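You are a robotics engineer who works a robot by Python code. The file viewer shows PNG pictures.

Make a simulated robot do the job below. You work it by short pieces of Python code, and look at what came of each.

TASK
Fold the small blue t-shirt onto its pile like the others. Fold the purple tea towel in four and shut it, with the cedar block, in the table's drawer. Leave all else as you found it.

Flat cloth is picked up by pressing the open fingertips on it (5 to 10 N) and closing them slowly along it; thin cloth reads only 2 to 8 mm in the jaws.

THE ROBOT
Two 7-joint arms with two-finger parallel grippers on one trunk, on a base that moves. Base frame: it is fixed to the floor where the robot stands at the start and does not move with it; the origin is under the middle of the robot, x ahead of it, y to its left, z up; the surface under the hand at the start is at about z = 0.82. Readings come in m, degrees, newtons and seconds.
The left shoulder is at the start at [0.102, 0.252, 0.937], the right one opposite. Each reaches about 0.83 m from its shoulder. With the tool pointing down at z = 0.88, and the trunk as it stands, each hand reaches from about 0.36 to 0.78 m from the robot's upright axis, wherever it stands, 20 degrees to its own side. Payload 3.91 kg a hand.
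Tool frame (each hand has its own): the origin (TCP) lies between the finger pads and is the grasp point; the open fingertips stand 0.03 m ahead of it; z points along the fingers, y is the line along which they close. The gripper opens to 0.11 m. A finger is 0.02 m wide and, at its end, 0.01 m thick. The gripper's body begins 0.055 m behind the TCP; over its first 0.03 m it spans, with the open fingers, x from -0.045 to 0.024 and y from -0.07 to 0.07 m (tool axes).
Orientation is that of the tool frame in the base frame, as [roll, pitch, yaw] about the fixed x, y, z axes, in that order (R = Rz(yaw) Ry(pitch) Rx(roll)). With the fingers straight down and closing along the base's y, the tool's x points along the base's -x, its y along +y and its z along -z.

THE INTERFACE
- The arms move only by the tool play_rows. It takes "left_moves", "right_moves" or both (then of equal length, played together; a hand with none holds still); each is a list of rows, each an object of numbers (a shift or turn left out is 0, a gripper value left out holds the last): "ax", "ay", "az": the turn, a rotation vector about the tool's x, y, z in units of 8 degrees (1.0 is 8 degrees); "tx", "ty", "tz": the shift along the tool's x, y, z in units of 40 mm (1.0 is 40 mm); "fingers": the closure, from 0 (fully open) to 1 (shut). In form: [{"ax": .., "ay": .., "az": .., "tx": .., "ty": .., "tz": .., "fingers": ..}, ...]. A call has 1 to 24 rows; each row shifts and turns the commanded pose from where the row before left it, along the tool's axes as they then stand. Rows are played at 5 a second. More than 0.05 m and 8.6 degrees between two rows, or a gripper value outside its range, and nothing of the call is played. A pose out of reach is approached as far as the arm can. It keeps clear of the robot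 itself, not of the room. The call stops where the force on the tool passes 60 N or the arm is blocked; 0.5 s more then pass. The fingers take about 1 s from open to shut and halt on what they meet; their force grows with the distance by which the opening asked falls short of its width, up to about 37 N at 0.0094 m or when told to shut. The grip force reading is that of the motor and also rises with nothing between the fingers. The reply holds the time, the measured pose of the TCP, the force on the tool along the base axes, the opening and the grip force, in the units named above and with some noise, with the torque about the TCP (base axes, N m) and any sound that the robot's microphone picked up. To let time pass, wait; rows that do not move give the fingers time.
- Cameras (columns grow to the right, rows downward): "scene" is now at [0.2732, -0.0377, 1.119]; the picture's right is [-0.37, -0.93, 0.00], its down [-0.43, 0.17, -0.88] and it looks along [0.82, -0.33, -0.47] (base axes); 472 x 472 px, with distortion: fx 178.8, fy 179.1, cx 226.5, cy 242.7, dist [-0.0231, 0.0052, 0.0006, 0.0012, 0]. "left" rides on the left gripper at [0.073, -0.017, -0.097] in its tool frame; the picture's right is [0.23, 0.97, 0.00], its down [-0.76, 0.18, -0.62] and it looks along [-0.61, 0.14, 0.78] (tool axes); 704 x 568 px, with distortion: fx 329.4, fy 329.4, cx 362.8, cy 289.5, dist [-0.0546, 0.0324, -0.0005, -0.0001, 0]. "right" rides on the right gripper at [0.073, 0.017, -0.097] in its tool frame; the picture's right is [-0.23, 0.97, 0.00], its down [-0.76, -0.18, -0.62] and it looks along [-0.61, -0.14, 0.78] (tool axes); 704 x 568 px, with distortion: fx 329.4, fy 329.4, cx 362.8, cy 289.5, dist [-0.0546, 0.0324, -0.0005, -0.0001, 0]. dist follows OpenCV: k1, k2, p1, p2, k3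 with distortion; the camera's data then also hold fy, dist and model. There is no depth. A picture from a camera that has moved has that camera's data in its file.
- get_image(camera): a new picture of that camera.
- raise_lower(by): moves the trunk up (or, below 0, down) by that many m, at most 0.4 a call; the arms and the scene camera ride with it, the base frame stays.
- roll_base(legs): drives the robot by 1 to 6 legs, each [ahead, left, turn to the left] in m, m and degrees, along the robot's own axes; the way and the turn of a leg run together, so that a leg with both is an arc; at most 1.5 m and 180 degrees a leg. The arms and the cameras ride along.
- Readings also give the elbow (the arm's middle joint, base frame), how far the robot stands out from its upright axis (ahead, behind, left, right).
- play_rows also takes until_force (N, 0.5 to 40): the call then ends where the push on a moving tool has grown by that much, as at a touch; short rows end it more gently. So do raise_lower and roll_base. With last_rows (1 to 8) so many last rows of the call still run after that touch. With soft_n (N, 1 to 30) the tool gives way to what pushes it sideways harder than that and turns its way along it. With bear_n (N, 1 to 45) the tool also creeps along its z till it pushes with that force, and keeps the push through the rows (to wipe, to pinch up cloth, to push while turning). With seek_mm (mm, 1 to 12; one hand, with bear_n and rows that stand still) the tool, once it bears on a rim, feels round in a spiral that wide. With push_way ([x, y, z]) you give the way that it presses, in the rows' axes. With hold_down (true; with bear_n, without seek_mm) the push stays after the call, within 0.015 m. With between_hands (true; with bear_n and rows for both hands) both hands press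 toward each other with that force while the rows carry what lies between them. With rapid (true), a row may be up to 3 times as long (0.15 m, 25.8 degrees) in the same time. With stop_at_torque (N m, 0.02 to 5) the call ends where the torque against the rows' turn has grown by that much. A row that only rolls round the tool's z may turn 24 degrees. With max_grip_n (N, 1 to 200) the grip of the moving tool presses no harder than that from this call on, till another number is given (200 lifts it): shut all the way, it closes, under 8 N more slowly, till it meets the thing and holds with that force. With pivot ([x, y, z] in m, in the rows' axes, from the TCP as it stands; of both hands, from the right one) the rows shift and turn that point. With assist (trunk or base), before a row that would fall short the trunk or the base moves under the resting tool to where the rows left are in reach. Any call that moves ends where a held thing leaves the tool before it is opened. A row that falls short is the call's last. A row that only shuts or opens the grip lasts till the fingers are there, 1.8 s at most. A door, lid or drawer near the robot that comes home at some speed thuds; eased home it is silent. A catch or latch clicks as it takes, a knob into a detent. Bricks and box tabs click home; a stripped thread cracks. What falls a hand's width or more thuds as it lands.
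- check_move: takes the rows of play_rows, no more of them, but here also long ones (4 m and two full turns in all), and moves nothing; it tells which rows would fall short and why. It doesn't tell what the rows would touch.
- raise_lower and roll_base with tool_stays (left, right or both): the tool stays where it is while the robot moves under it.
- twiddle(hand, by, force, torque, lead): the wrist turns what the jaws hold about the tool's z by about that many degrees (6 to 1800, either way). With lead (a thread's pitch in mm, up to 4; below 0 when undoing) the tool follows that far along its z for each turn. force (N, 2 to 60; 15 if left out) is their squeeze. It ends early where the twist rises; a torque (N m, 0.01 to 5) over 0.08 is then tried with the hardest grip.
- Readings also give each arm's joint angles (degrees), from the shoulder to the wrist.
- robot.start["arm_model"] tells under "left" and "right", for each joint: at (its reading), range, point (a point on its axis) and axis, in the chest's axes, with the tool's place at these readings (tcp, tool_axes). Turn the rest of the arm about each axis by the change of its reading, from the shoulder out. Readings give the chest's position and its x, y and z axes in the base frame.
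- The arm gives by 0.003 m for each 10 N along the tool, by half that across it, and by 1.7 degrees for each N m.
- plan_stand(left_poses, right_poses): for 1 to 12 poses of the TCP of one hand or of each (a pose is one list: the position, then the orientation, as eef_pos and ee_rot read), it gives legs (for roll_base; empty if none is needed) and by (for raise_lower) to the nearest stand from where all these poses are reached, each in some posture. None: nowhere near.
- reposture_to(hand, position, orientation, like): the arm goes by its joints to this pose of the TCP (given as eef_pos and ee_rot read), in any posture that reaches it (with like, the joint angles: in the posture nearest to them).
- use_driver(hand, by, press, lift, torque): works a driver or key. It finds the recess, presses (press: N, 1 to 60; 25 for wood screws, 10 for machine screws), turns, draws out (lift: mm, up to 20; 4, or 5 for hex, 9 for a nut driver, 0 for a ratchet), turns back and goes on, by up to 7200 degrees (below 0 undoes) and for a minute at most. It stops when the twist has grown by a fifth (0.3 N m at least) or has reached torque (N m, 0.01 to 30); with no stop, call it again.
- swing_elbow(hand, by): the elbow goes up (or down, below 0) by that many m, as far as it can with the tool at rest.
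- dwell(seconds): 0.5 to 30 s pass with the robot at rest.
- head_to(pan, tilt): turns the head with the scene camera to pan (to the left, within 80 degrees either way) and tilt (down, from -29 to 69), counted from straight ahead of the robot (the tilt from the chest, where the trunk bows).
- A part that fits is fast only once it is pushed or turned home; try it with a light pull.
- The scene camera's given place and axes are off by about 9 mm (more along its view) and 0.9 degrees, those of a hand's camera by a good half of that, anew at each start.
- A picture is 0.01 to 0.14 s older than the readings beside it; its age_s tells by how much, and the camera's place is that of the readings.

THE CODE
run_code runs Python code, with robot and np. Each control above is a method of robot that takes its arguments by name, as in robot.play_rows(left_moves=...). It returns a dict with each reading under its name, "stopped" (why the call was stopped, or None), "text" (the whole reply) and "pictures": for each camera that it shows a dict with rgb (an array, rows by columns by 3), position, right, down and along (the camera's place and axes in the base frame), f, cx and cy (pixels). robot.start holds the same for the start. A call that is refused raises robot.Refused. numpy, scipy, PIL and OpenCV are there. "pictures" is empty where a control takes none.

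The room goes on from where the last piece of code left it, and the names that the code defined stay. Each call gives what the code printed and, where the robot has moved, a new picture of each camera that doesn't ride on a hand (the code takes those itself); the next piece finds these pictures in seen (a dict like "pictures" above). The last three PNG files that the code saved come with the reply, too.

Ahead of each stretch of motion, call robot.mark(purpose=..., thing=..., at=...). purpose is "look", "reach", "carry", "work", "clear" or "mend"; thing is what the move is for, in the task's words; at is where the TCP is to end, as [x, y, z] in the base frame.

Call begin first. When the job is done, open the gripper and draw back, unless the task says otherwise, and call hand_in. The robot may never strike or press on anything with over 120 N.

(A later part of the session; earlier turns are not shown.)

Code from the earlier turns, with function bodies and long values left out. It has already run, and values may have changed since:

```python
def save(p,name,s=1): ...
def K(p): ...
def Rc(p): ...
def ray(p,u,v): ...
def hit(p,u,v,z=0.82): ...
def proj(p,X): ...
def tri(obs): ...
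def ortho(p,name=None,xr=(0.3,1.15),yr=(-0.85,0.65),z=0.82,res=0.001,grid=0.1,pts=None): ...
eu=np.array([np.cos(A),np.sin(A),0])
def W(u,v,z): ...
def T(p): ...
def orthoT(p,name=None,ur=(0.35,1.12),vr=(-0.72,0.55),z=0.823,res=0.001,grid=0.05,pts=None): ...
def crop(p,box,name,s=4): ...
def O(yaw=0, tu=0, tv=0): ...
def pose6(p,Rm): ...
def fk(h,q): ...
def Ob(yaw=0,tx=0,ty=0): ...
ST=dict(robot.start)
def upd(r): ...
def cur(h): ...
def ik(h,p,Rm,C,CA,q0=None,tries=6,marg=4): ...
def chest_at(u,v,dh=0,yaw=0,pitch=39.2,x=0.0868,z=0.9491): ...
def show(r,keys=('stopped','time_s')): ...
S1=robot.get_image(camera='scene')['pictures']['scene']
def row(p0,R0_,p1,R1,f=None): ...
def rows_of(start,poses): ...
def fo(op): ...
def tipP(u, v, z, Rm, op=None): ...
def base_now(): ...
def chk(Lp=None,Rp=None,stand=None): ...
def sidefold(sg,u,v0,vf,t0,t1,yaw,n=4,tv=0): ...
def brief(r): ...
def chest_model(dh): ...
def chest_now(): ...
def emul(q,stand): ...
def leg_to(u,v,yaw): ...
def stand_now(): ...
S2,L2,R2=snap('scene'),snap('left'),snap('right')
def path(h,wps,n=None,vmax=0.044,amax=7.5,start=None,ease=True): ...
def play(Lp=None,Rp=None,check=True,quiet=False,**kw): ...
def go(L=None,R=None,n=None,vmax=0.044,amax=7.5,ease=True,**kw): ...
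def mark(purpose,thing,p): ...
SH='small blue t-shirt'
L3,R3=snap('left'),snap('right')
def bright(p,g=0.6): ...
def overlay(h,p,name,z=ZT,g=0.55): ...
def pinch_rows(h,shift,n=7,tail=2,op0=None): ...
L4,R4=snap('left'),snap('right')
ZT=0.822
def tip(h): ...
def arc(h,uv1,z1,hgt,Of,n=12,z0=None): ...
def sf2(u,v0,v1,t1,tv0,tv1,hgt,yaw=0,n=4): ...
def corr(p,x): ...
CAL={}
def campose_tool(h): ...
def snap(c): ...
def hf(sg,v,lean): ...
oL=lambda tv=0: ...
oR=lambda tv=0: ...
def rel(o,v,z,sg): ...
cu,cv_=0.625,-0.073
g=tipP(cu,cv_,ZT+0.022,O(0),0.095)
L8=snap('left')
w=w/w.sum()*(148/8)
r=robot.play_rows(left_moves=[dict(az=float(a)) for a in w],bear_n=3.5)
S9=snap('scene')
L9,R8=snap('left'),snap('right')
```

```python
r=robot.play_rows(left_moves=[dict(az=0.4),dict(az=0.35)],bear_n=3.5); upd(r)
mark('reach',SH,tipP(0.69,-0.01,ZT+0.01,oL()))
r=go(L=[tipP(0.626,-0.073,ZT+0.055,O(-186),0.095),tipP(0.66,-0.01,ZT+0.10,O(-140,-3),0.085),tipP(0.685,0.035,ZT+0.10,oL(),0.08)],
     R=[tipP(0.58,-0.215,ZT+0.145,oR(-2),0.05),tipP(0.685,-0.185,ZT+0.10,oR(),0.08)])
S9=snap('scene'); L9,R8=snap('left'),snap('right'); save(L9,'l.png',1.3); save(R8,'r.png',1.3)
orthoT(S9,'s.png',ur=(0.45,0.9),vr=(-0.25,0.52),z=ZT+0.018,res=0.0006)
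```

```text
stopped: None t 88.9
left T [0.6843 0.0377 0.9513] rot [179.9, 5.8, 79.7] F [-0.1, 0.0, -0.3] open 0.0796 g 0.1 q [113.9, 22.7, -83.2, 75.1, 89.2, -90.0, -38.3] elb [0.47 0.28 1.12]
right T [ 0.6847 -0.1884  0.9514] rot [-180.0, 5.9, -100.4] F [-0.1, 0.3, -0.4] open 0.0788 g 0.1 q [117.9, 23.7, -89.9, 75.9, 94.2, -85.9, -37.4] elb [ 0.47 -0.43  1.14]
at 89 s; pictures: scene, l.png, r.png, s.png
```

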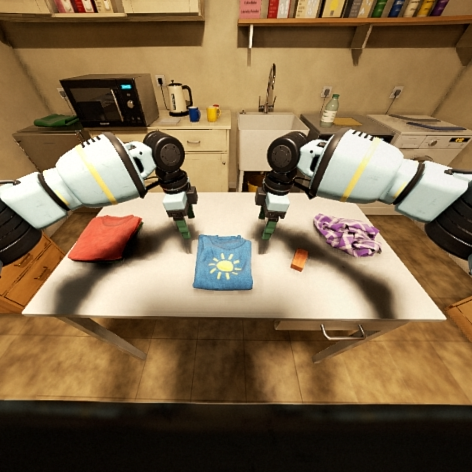

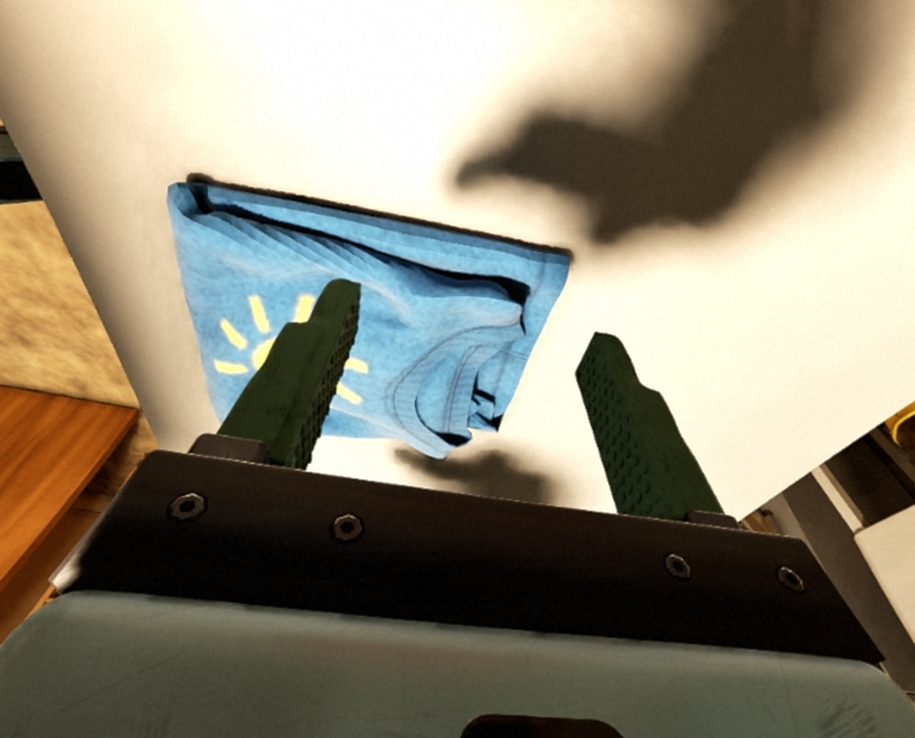

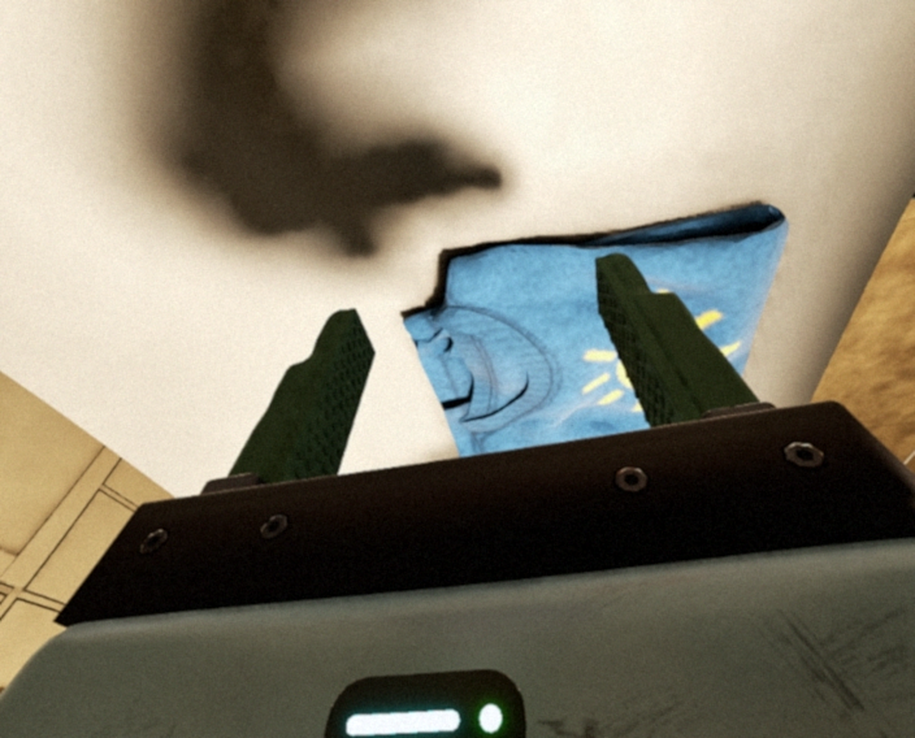

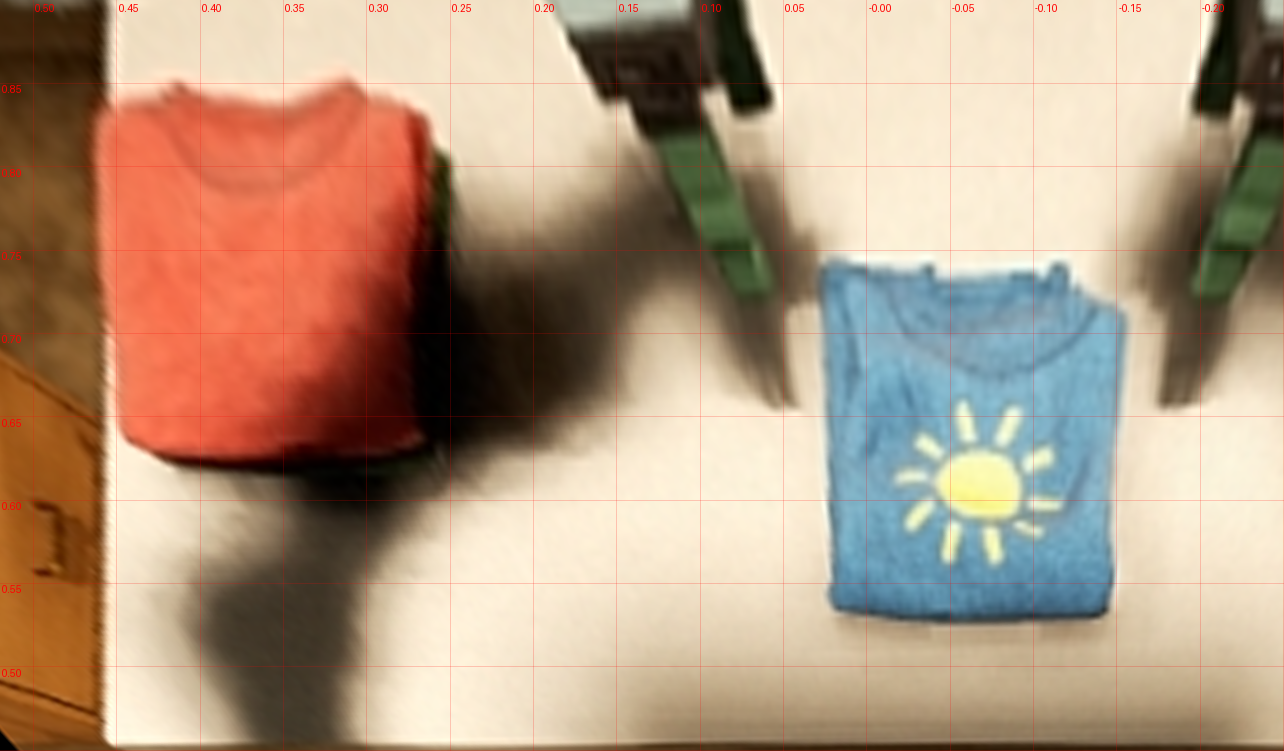

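```python
print('hem L',np.round(T(hit(L9,571/1.3,256/1.3,ZT+0.004)),3),'hem R',np.round(T(hit(R8,402/1.3,318/1.3,ZT+0.004)),3))
X=tri([(R8,450/1.3,258/1.3),(L9,442/1.3,459/1.3)]); print('shoulder R',np.round(T(X[0]),3),X[1])
for z in(0.015,0.022): print('shoulder L',np.round(T(hit(L9,522/1.3,305/1.3,ZT+z)),3),np.round(T(hit(L9,420/1.3,275/1.3,ZT+z)),3))
o2L=lambda tv=0:O(-90,-12,tv); o2R=lambda tv=0:O(90,12,tv)
gl=tipP(0.704,-0.014,ZT+0.03,o2L(3),0.07); gr=tipP(0.70,-0.113,ZT+0.033,o2R(2),0.07)
print(brief(chk([gl],[gr])))
for st in[(0.093,-0.08,0,0.2)]:
    print(brief(chk([gl,tipP(0.60,-0.014,ZT+0.24,o2L())],[gr,tipP(0.6,-0.113,ZT+0.24,o2R())],st)))
for st in[(0.2,0.3,0,0.2),(0.2,0.25,5,0.2),(0.2,0.2,10,0.2)]:
    print(st,brief(chk([tipP(0.64,0.40,ZT+0.24,o2L()),tipP(0.80,0.40,ZT+0.05,o2L())],[tipP(0.64,0.30,ZT+0.24,o2R()),tipP(0.80,0.30,ZT+0.05,o2R())],st)))
```

```text
hem L [0.74  0.022 0.826] hem R [ 0.746 -0.12   0.826]
shoulder R [ 0.704 -0.161  0.843] [0.0006, 0.0006]
shoulder L [ 0.721 -0.009  0.837] [ 0.662 -0.003  0.837]
shoulder L [ 0.719 -0.004  0.844] [0.662 0.001 0.844]
OK every row is in reach
OK every row is in reach
(0.2, 0.3, 0, 0.2) OK every row is in reach
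(0.2, 0.25, 5, 0.2) OK every row is in reach
(0.2, 0.2, 10, 0.2) OK every row is in reach
at 89 s; pictures: scene
```

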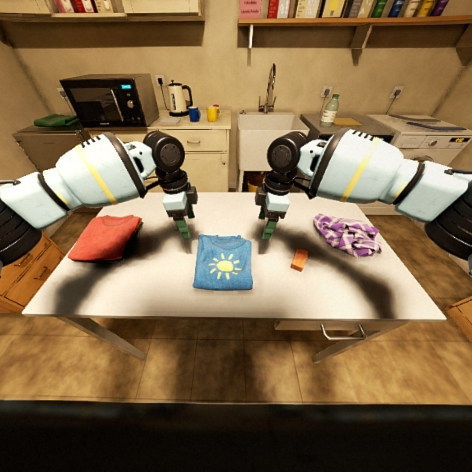

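```python
gl=tipP(0.696,-0.018,ZT+0.03,o2L(3),0.07); gr=tipP(0.70,-0.111,ZT+0.033,o2R(2),0.07)
gl2=tipP(0.696,-0.018,ZT+0.012,o2L(3),0.07); gr2=tipP(0.70,-0.111,ZT+0.014,o2R(2),0.07)
mark('reach',SH,gl2)
r=go([tipP(0.693,-0.008,ZT+0.055,o2L(3),0.07),gl,gl2],[tipP(0.696,-0.122,ZT+0.058,o2R(2),0.07),gr,gr2],n=7,quiet=True)
r=robot.play_rows(left_moves=[{}]*5,right_moves=[{}]*5,bear_n=7); show(r); print(tip('left'),tip('right'))
L9,R8=snap('left'),snap('right'); save(bright(L9),'l.png',1.3); save(bright(R8),'r.png',1.3)
```

```text
stopped: None t 92.2
left T [ 0.6974 -0.0133  0.8569] rot [-177.0, 11.7, 80.2] F [0.2, 1.5, 6.9] open 0.0691 g 0.2 q [105.1, 13.9, -84.3, 61.3, 88.7, -80.3, -44.3] elb [0.48 0.23 1.06]
right T [ 0.7005 -0.1153  0.8573] rot [177.6, 12.0, -100.7] F [0.9, -0.4, 5.2] open 0.0698 g 0.0 q [108.2, 11.6, -90.3, 59.4, 93.4, -76.4, -42.9] elb [ 0.49 -0.36  1.08]
left_mean force [0.15, 0.5, 3.3]
right_mean force [0.25, -0.1, 2.07]
[ 0.69585689 -0.01942299  0.82756358] [ 0.69930538 -0.10909753  0.82798131]
at 93 s; pictures: scene, l.png, r.png
```

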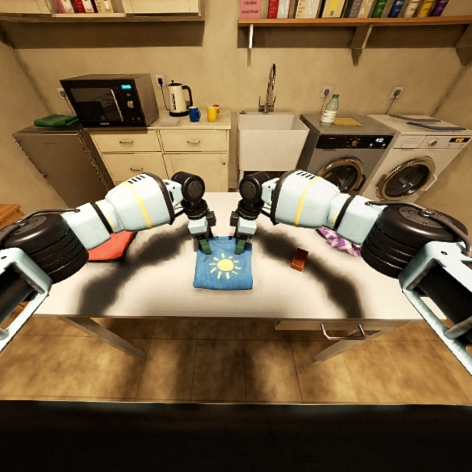

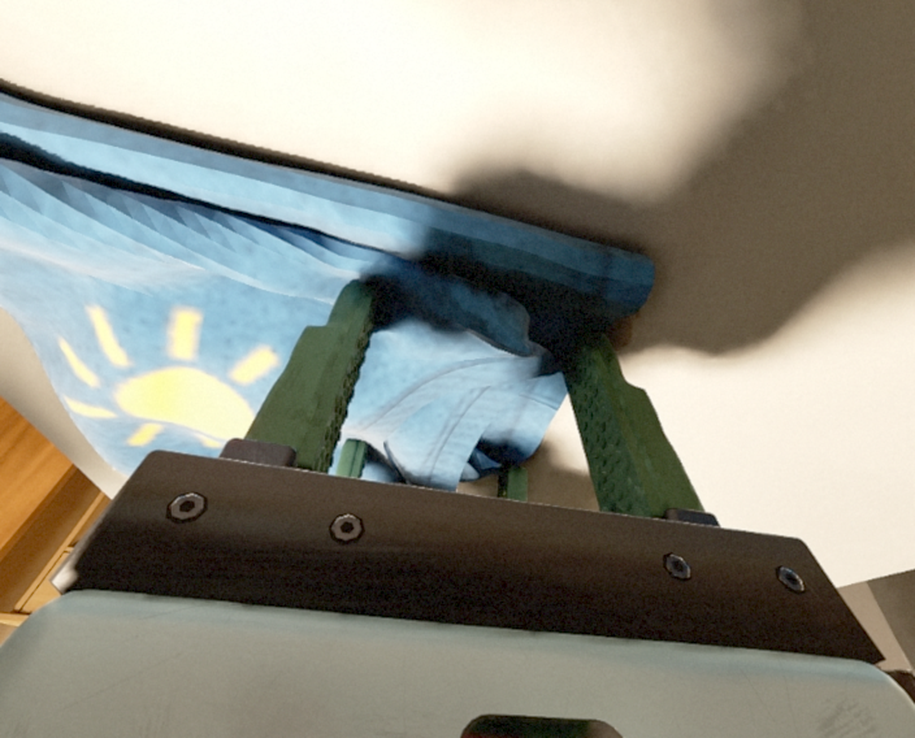

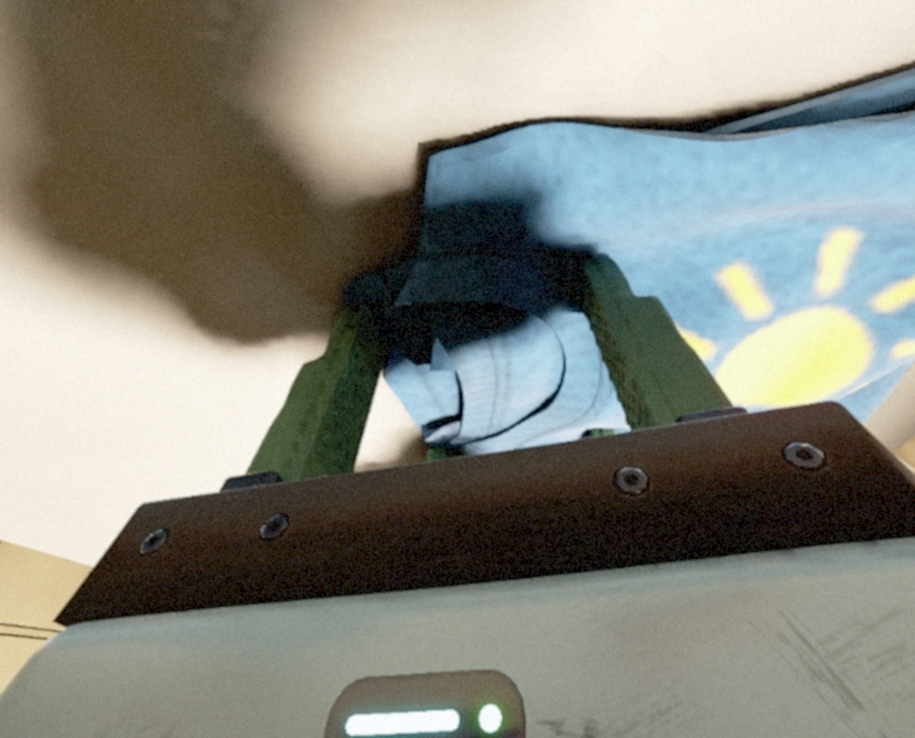

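```python
mark('carry',SH,tipP(0.80,0.39,ZT+0.05,o2L()))
r=robot.play_rows(left_moves=pinch_rows('left',-eu*0.010,10,3),right_moves=pinch_rows('right',-eu*0.012,10,3),bear_n=7,max_grip_n=18); show(r); print(tip('left'),tip('right'))
L9,R8=snap('left'),snap('right'); save(bright(L9),'l.png',1.3); save(bright(R8),'r.png',1.3)
```

```text
stopped: None t 95.7
left T [ 0.687  -0.0145  0.8582] rot [-177.2, 12.4, 80.0] F [-0.4, -1.7, 8.2] open 0.014 g 12.8 q [104.7, 15.7, -83.9, 65.5, 88.3, -79.9, -42.1] elb [0.47 0.24 1.06]
right T [ 0.6887 -0.1144  0.8587] rot [177.9, 12.2, -100.7] F [0.6, -0.4, 6.7] open 0.014 g 12.8 q [108.1, 13.5, -90.2, 64.4, 92.4, -75.9, -39.7] elb [ 0.48 -0.38  1.08]
left_mean force [-0.11, -1.13, 8.23]
right_mean force [-0.16, 0.15, 7.68]
[ 0.68558722 -0.02096494  0.82893481] [ 0.68759219 -0.10802165  0.82939722]
at 96 s; pictures: scene, l.png, r.png
```

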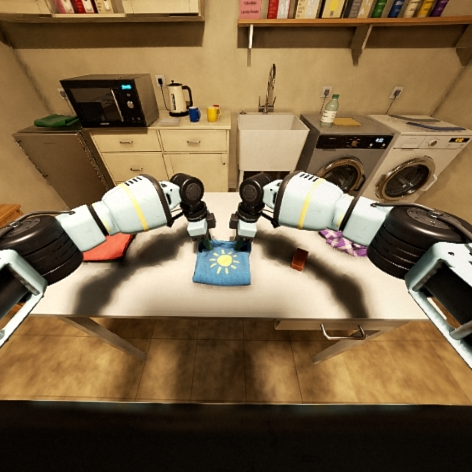

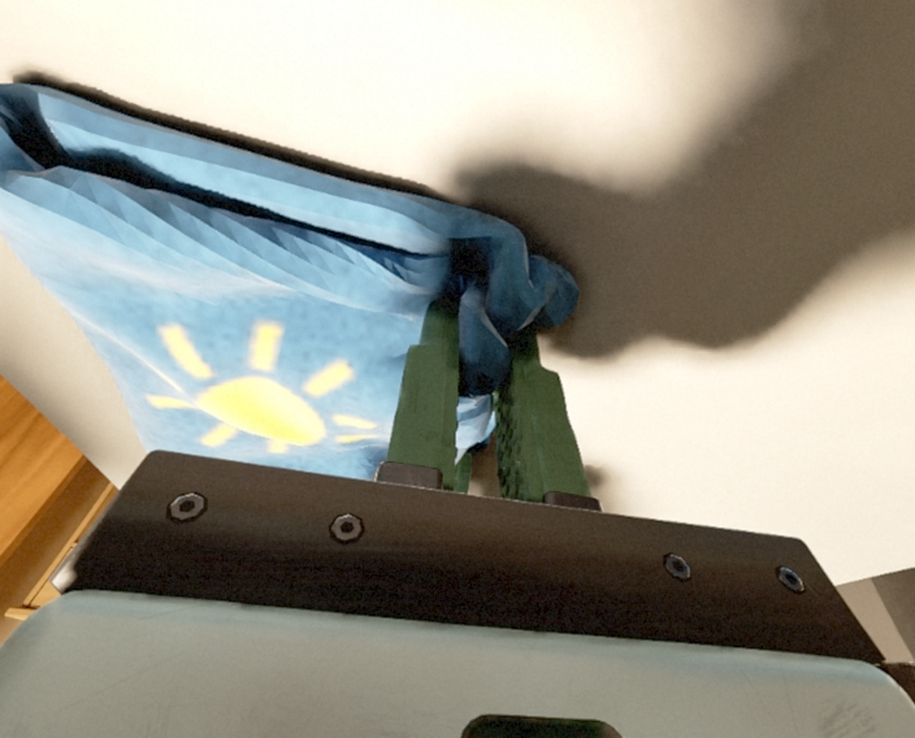

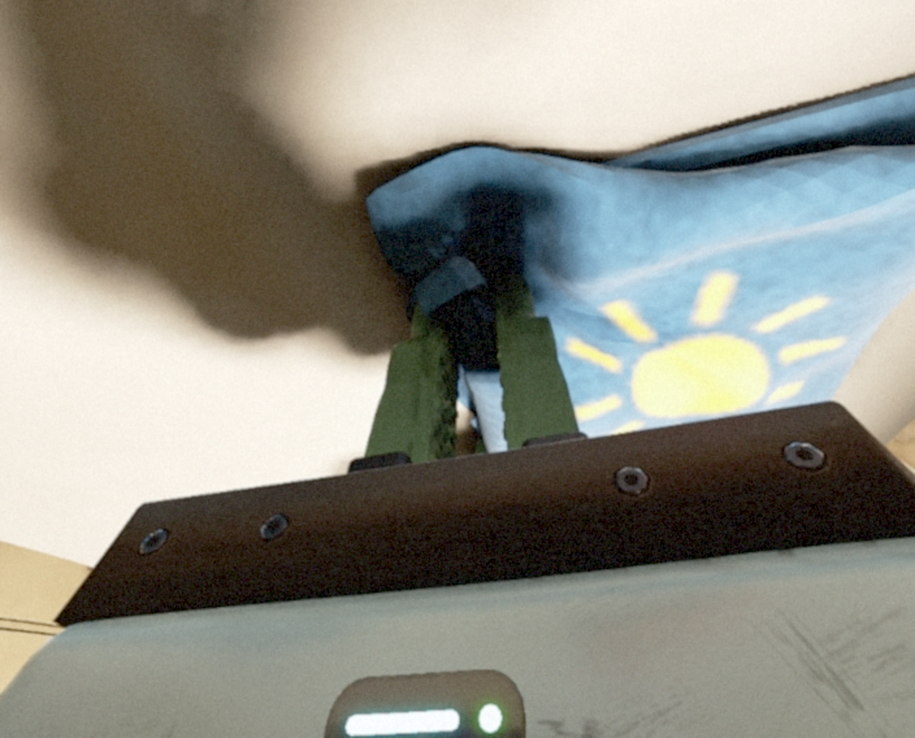

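```python
vl,vr=-0.019,-0.110
r=go([tipP(0.684,vl,ZT+0.03,o2L(2),0),tipP(0.655,vl,ZT+0.11,o2L(0),0),tipP(0.60,vl,ZT+0.205,o2L(0),0)],[tipP(0.685,vr,ZT+0.03,o2R(2),0),tipP(0.655,vr,ZT+0.11,o2R(0),0),tipP(0.60,vr,ZT+0.205,o2R(0),0)],n=10) if False else None
Lw=[tipP(0.684,vl,ZT+0.03,o2L(2)),tipP(0.655,vl,ZT+0.11,o2L(0)),tipP(0.60,vl,ZT+0.205,o2L(0))]
Rw=[tipP(0.685,vr,ZT+0.03,o2R(2)),tipP(0.655,vr,ZT+0.11,o2R(0)),tipP(0.60,vr,ZT+0.205,o2R(0))]
r=go(Lw,Rw,n=10)
S9=snap('scene'); L9,R8=snap('left'),snap('right'); save(bright(L9),'l.png'); save(bright(R8),'r.png'); crop(bright(S9),(150,140,310,320),'s.png',5)
```

```text
stopped: None t 98.3
left T [ 0.6019 -0.0131  1.0519] rot [-179.6, 11.7, 80.1] F [-0.2, -0.8, -0.6] open 0.0119 g 15.1 q [119.4, 24.5, -74.8, 92.7, 97.5, -95.1, -20.4] elb [0.47 0.29 1.15]
right T [ 0.6008 -0.1155  1.0514] rot [180.0, 12.1, -100.4] F [0.3, 1.0, -0.9] open 0.0115 g 17.5 q [124.8, 23.0, -82.3, 92.0, 101.4, -89.0, -19.0] elb [ 0.47 -0.43  1.18]
at 99 s; pictures: scene, l.png, r.png, s.png
```

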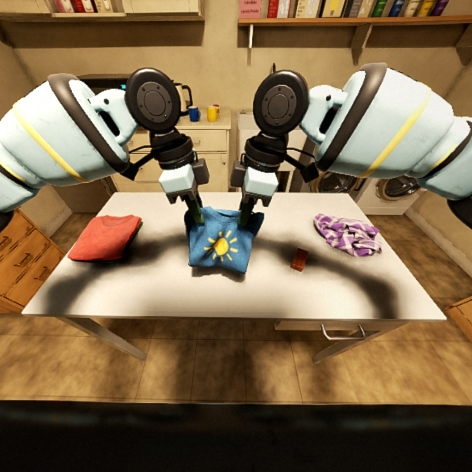

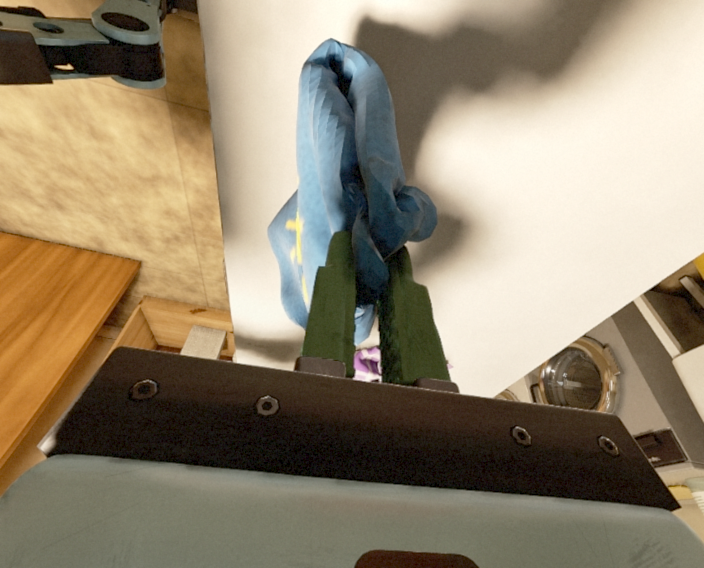

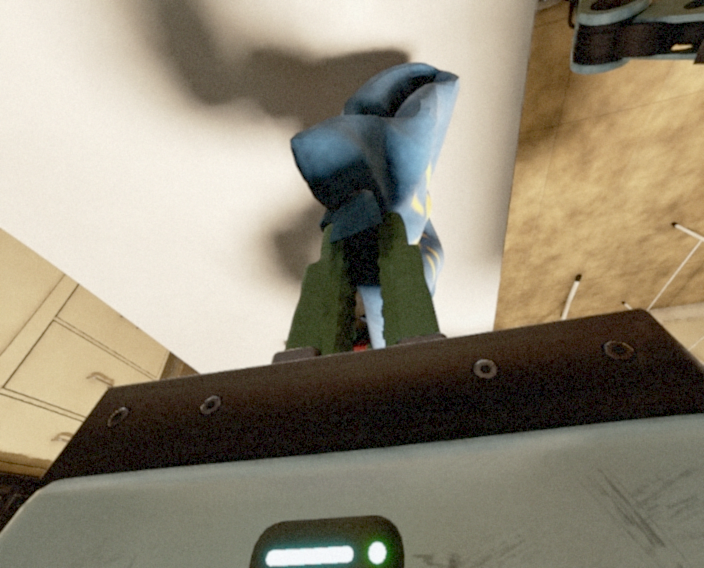

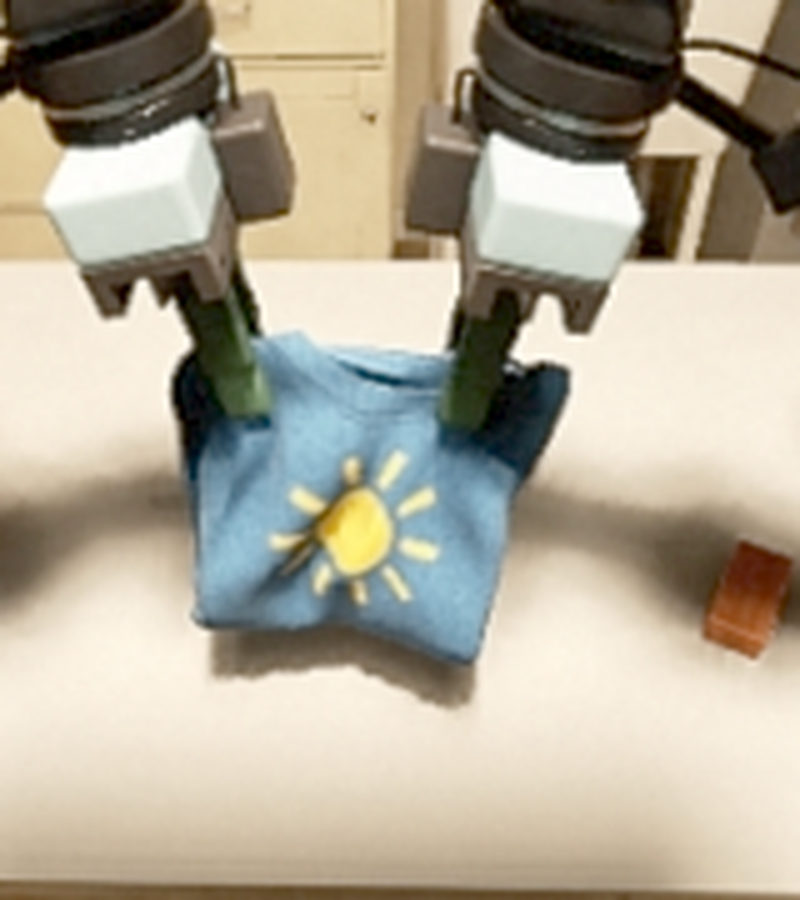

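```python
print(np.round(T(hit(S1,115/2.5,728/2.5,0.01)),2),np.round(T(hit(S2,123/2,585/2,0.01)),2),np.round(T(hit(S2,78/2,548/2,0.01)),2))
crop(corr(L3,CAL['left']),(480,250,704,520),'l.png',4)
Lc=corr(L3,CAL['left'])
for uv in((556,372),(638,384)): print(np.round(T(hit(Lc,*uv,0.01)),2))
save(L4,'s.png',1.5)
print(ST['stands out'])
```

```text
[0.34 1.29 0.01] [0.34 1.3  0.01] [0.34 1.65 0.01]
[-0.62  1.04  0.01]
[-1.09  1.04  0.01]
[0.57, 0.29, 0.44, 0.42]
at 99 s; pictures: l.png, s.png
```

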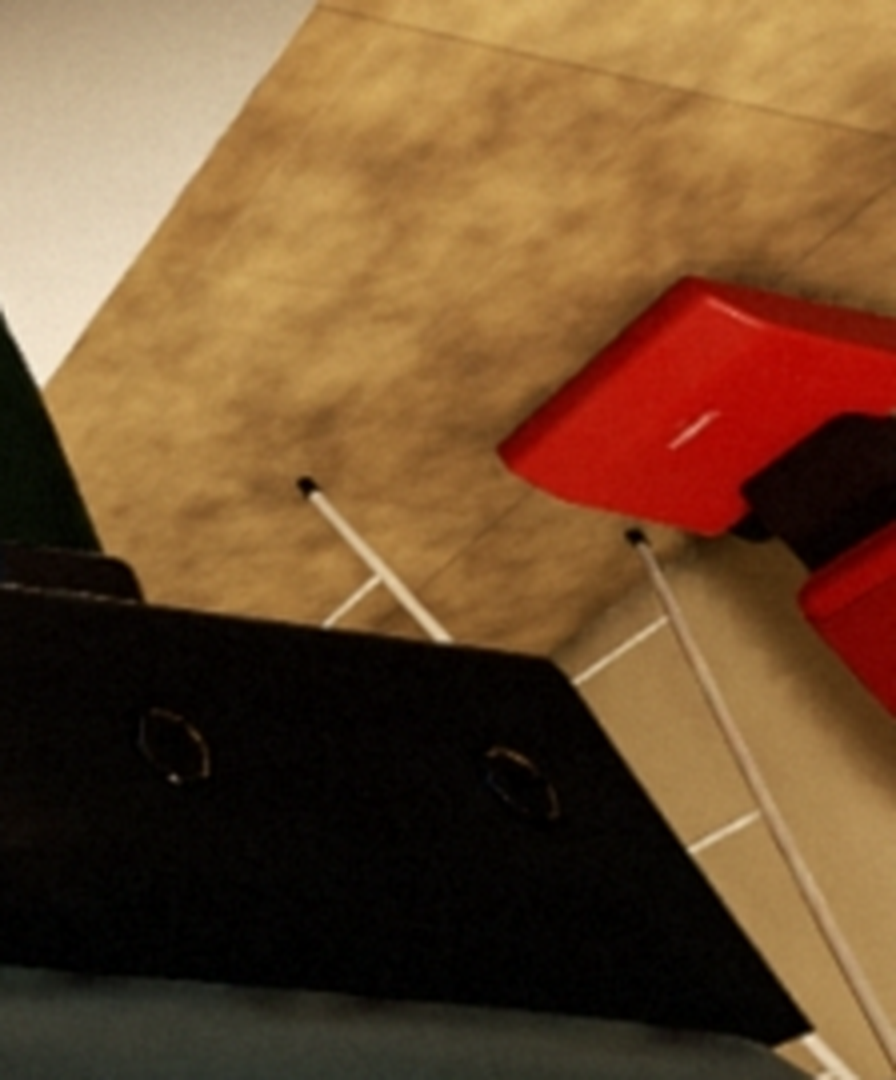

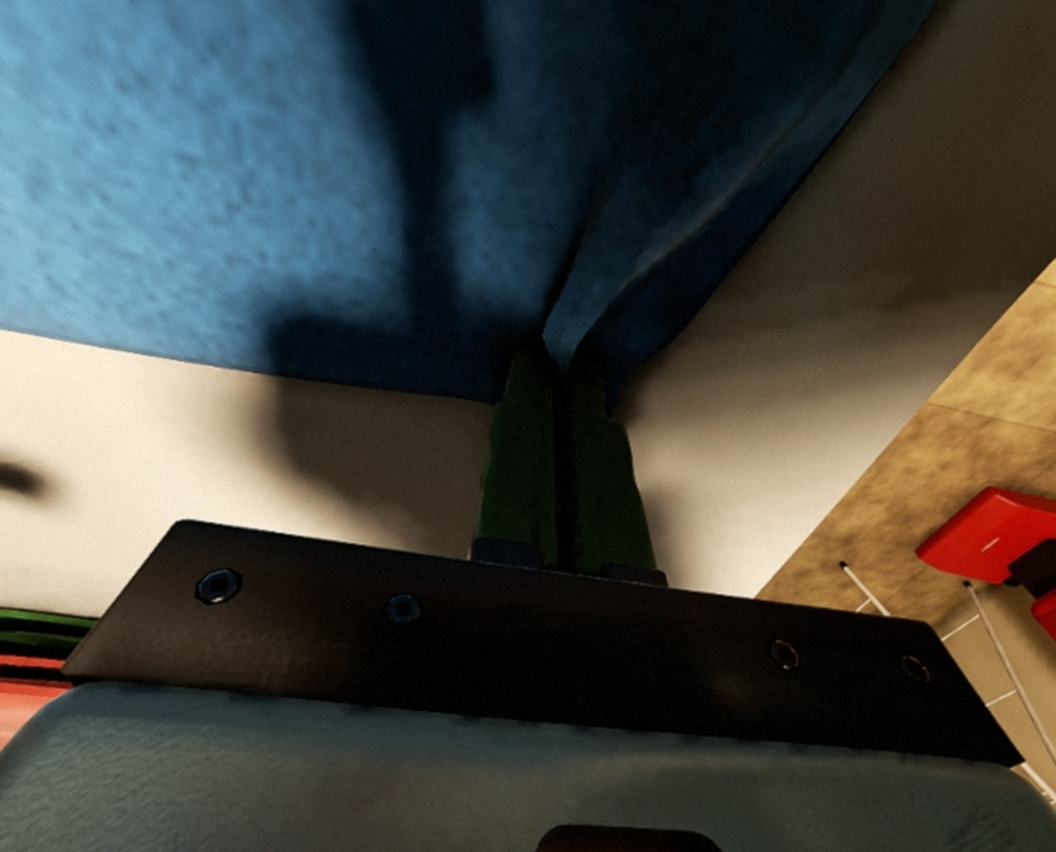

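```python
mark('carry',SH,tipP(0.76,0.395,ZT+0.045,o2L()))
r=robot.roll_base(legs=[leg_to(0.14,0.333,0.5)]); show(r); print(stand_now(),tip('left'),tip('right'))
S9=snap('scene'); L9,R8=snap('left'),snap('right'); save(bright(L9),'l.png',1.3); save(bright(R8),'r.png',1.3)
orthoT(S9,'s.png',ur=(0.5,0.9),vr=(0.15,0.55),z=0.85,res=0.0006)
```

```text
stopped: None t 103.5
left T [0.6481 0.4002 1.0515] rot [-179.5, 11.7, 80.1] F [-0.2, -0.8, -0.3] open 0.0119 g 14.4 q [120.0, 24.7, -75.6, 92.8, 98.1, -94.5, -20.4] elb [0.51 0.7  1.16]
right T [0.6475 0.2986 1.0512] rot [180.0, 12.1, -100.4] F [0.3, 0.8, -0.8] open 0.0115 g 17.1 q [124.8, 23.0, -82.2, 92.1, 101.5, -89.0, -18.9] elb [ 0.52 -0.02  1.18]
[0.134 0.334 0.6  ] [0.64790038 0.39408487 1.02212443] [0.64753539 0.30488662 1.0218665 ]
at 103 s; pictures: scene, l.png, r.png, s.png
```

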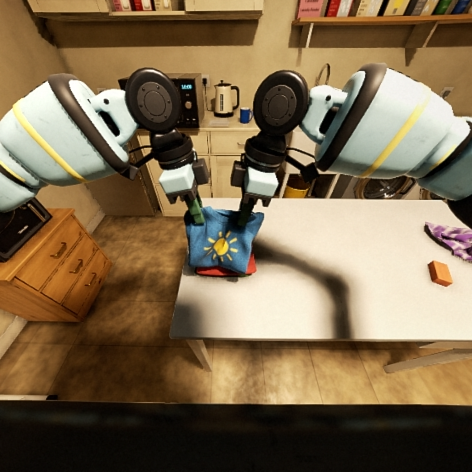

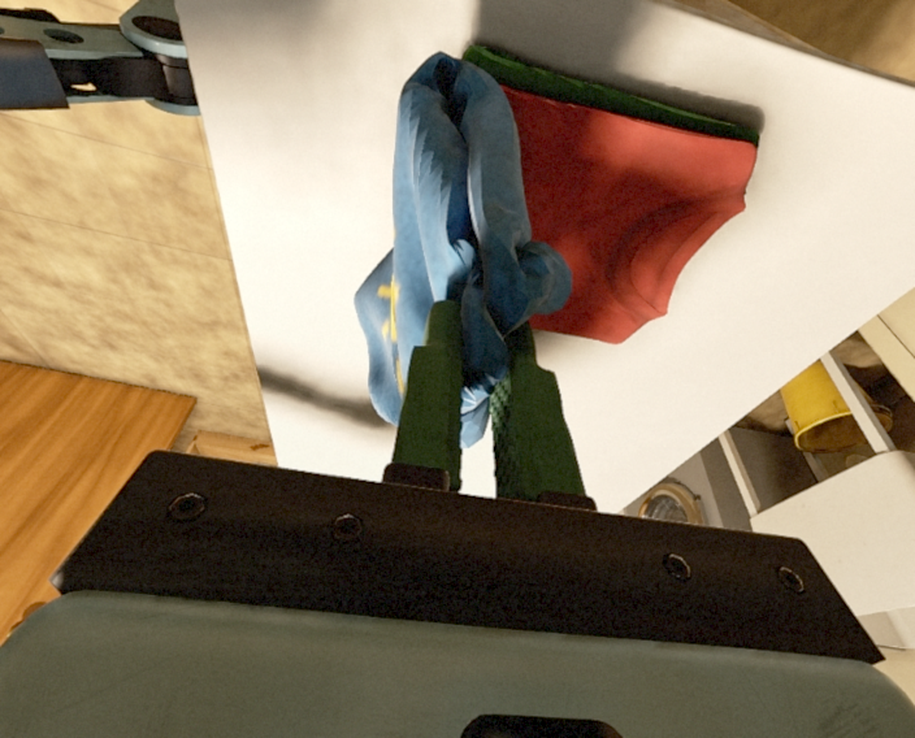

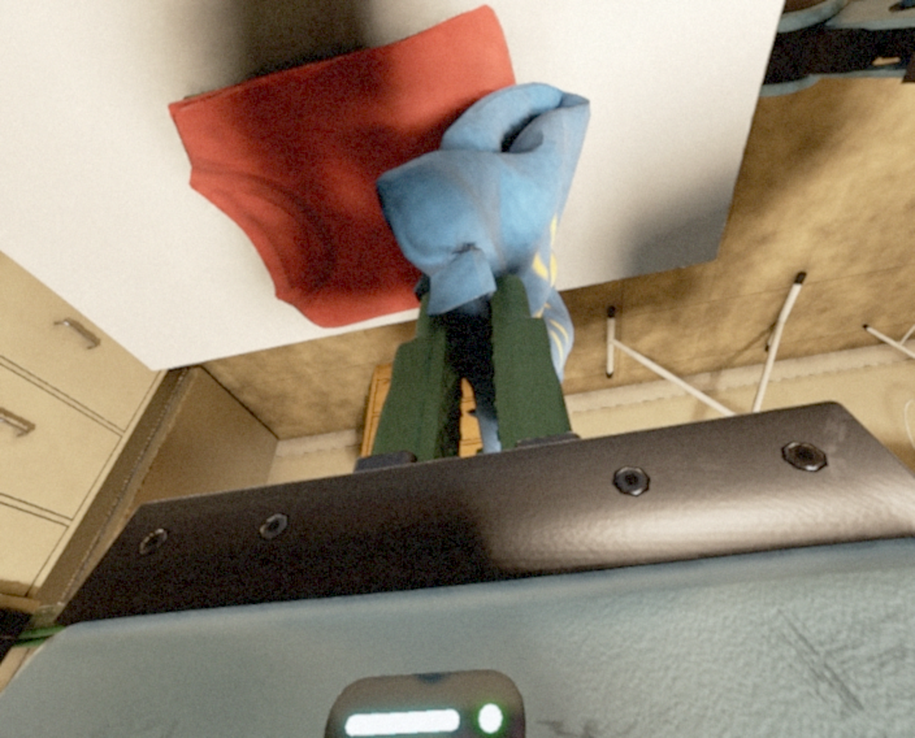

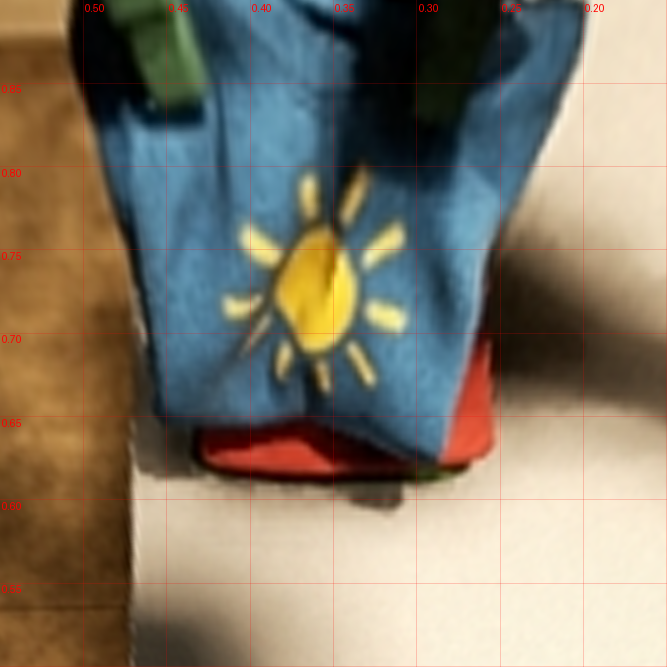

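```python
def px(p,u,v,z): return tuple(proj(p,W(u,v,z))[0])
for a,b in(((S9,)+px(S9,0.652,0.453,0.85),(L9,440/1.3,55/1.3)),((S9,)+px(S9,0.625,0.285,0.85),(R8,588/1.3,100/1.3)),((L9,746/1.3,208/1.3),(R8,276/1.3,295/1.3)),((L9,666/1.3,314/1.3),(R8,190/1.3,184/1.3)),((L9,622/1.3,343/1.3),(R8,169/1.3,105/1.3))):
    X=tri([a,b]); print(np.round(T(X[0]),3),X[1])
print(np.round(T(hit(R8,490/1.3,6/1.3,0.848)),3),np.round(T(hit(L9,756/1.3,146/1.3,0.848)),3))
```

```text
[0.615 0.439 0.903] [0.0006, 0.0006]
[0.586 0.293 0.911] [0.0007, 0.0007]
[0.828 0.395 0.856] [0.0002, 0.0002]
[0.828 0.298 0.857] [0.0, 0.0]
[0.809 0.257 0.857] [0.0014, 0.0014]
[0.622 0.26  0.848] [0.811 0.428 0.848]
at 103 s; pictures: none, as the robot has not moved
```

```python
def pair(u,vc,z,tv=0,op=None,hs=0.0455): return tipP(u,vc+hs,z,o2L(tv),op),tipP(u,vc-hs,z,o2R(tv),op)
ws=[pair(0.668,0.339,0.978),pair(0.705,0.341,0.952),pair(0.737,0.344,0.915,2),pair(0.752,0.346,0.882,3),pair(0.756,0.346,0.871,3)]
r=go([w[0] for w in ws],[w[1] for w in ws],n=12)
S9=snap('scene'); L9,R8=snap('left'),snap('right'); save(bright(L9),'l.png',1.3); save(bright(R8),'r.png',1.3)
orthoT(S9,'s.png',ur=(0.5,0.9),vr=(0.15,0.55),z=0.865,res=0.0006)
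```

```text
stopped: None t 106.4
left T [0.757  0.3976 0.9029] rot [-177.1, 12.1, 80.1] F [-0.9, -2.0, 5.9] open 0.0119 g 15.2 q [108.7, 12.3, -81.6, 58.2, 90.1, -84.7, -45.5] elb [0.53 0.63 1.09]
right T [0.7572 0.2944 0.9031] rot [176.9, 11.9, -101.0] F [1.2, 0.5, 4.3] open 0.0115 g 18.2 q [111.3, 11.1, -86.9, 57.3, 94.6, -82.0, -43.9] elb [0.54 0.05 1.1 ]
at 106 s; pictures: scene, l.png, r.png, s.png
```

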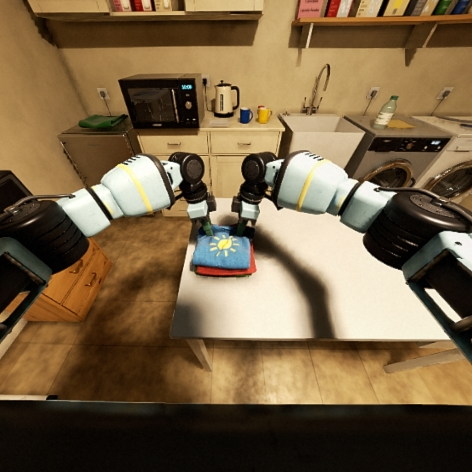

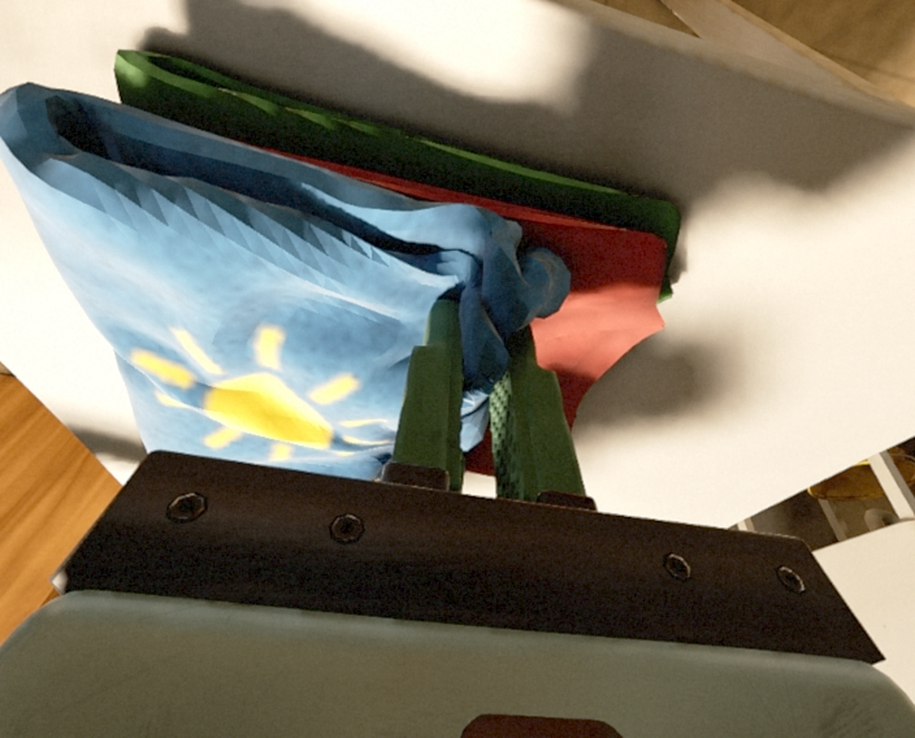

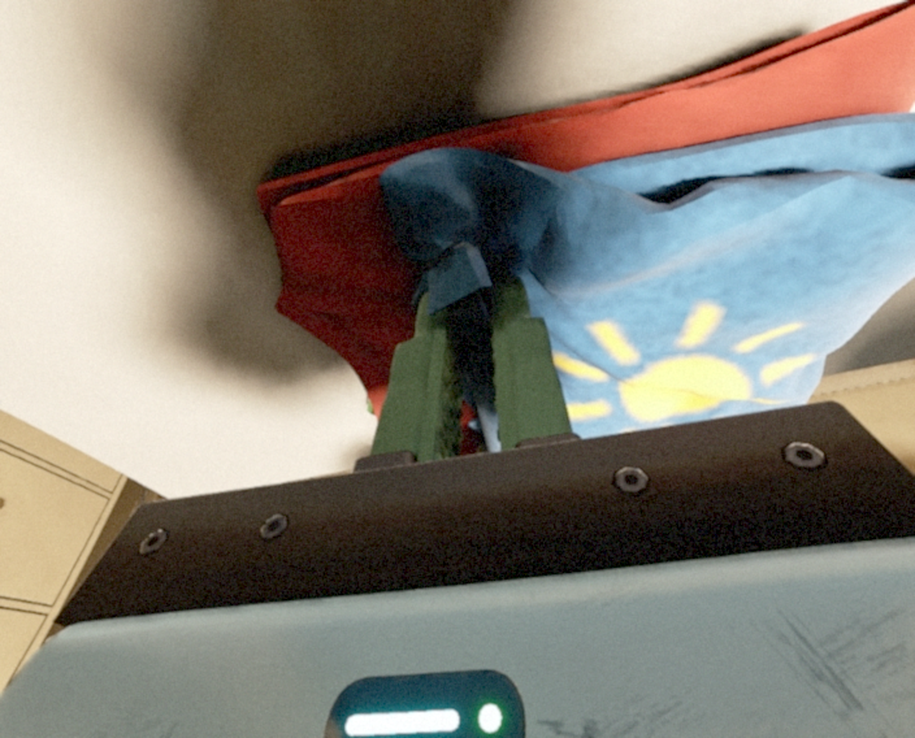

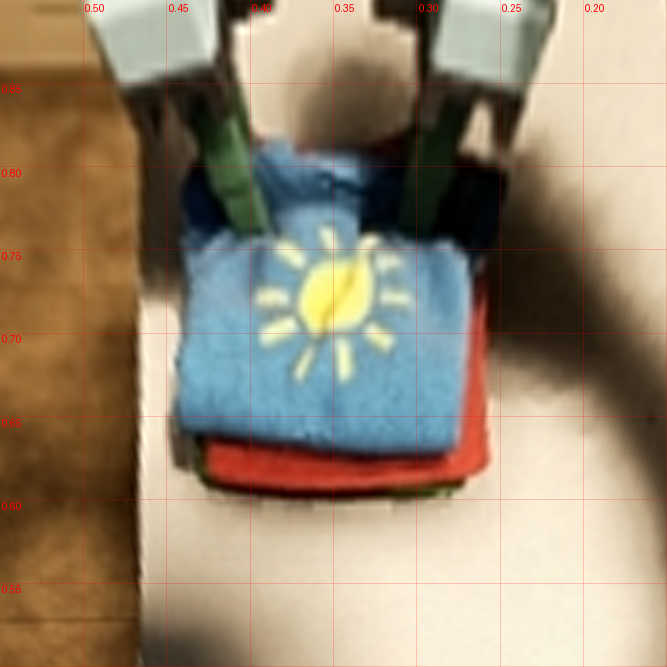

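```python
mark('clear',SH,tipP(0.72,0.46,1.0,o2L()))
# rows start from the commanded pose (tips at z=0.871)
st={'left':pair(0.756,0.346,0.871,3)[0][:2],'right':pair(0.756,0.346,0.871,3)[1][:2]}
seq=[pair(0.756,0.346,0.8755,3)]+[pair(0.756+(op-0.012)/2,0.346,0.8755,3,op) for op in(0.018,0.028,0.038,0.048,0.058,0.068,0.074)]
seq+=[pair(0.787,0.346,0.885,3,0.078),pair(0.785,0.346,0.91,2,0.08,0.05),pair(0.775,0.346,0.945,1,0.08,0.065),pair(0.76,0.346,0.975,0,0.08,0.09),pair(0.75,0.346,0.99,0,0.08,0.115),pair(0.745,0.346,0.995,0,0.08,0.125)]
r=robot.play_rows(left_moves=rows_of(st['left'],[s[0] for s in seq]),right_moves=rows_of(st['right'],[s[1] for s in seq]),max_grip_n=200); show(r)
S9=snap('scene'); L9,R8=snap('left'),snap('right'); save(L9,'l.png',1.3); save(R8,'r.png',1.3)
orthoT(S9,'s.png',ur=(0.5,0.9),vr=(0.15,0.55),z=0.872,res=0.0005)
```

```text
stopped: None t 109.6
left T [0.745  0.4774 1.0251] rot [179.9, 12.2, 79.5] F [0.1, -0.3, -0.1] open 0.0806 g 0.1 q [117.8, 25.5, -76.5, 71.3, 94.7, -94.5, -43.9] elb [0.51 0.71 1.14]
right T [0.7445 0.2145 1.025 ] rot [-179.8, 12.1, -100.2] F [0.2, 0.0, -0.3] open 0.0806 g 0.1 q [121.3, 25.3, -82.8, 72.1, 98.8, -90.6, -41.8] elb [ 0.52 -0.03  1.16]
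at 110 s; pictures: scene, l.png, r.png, s.png
```

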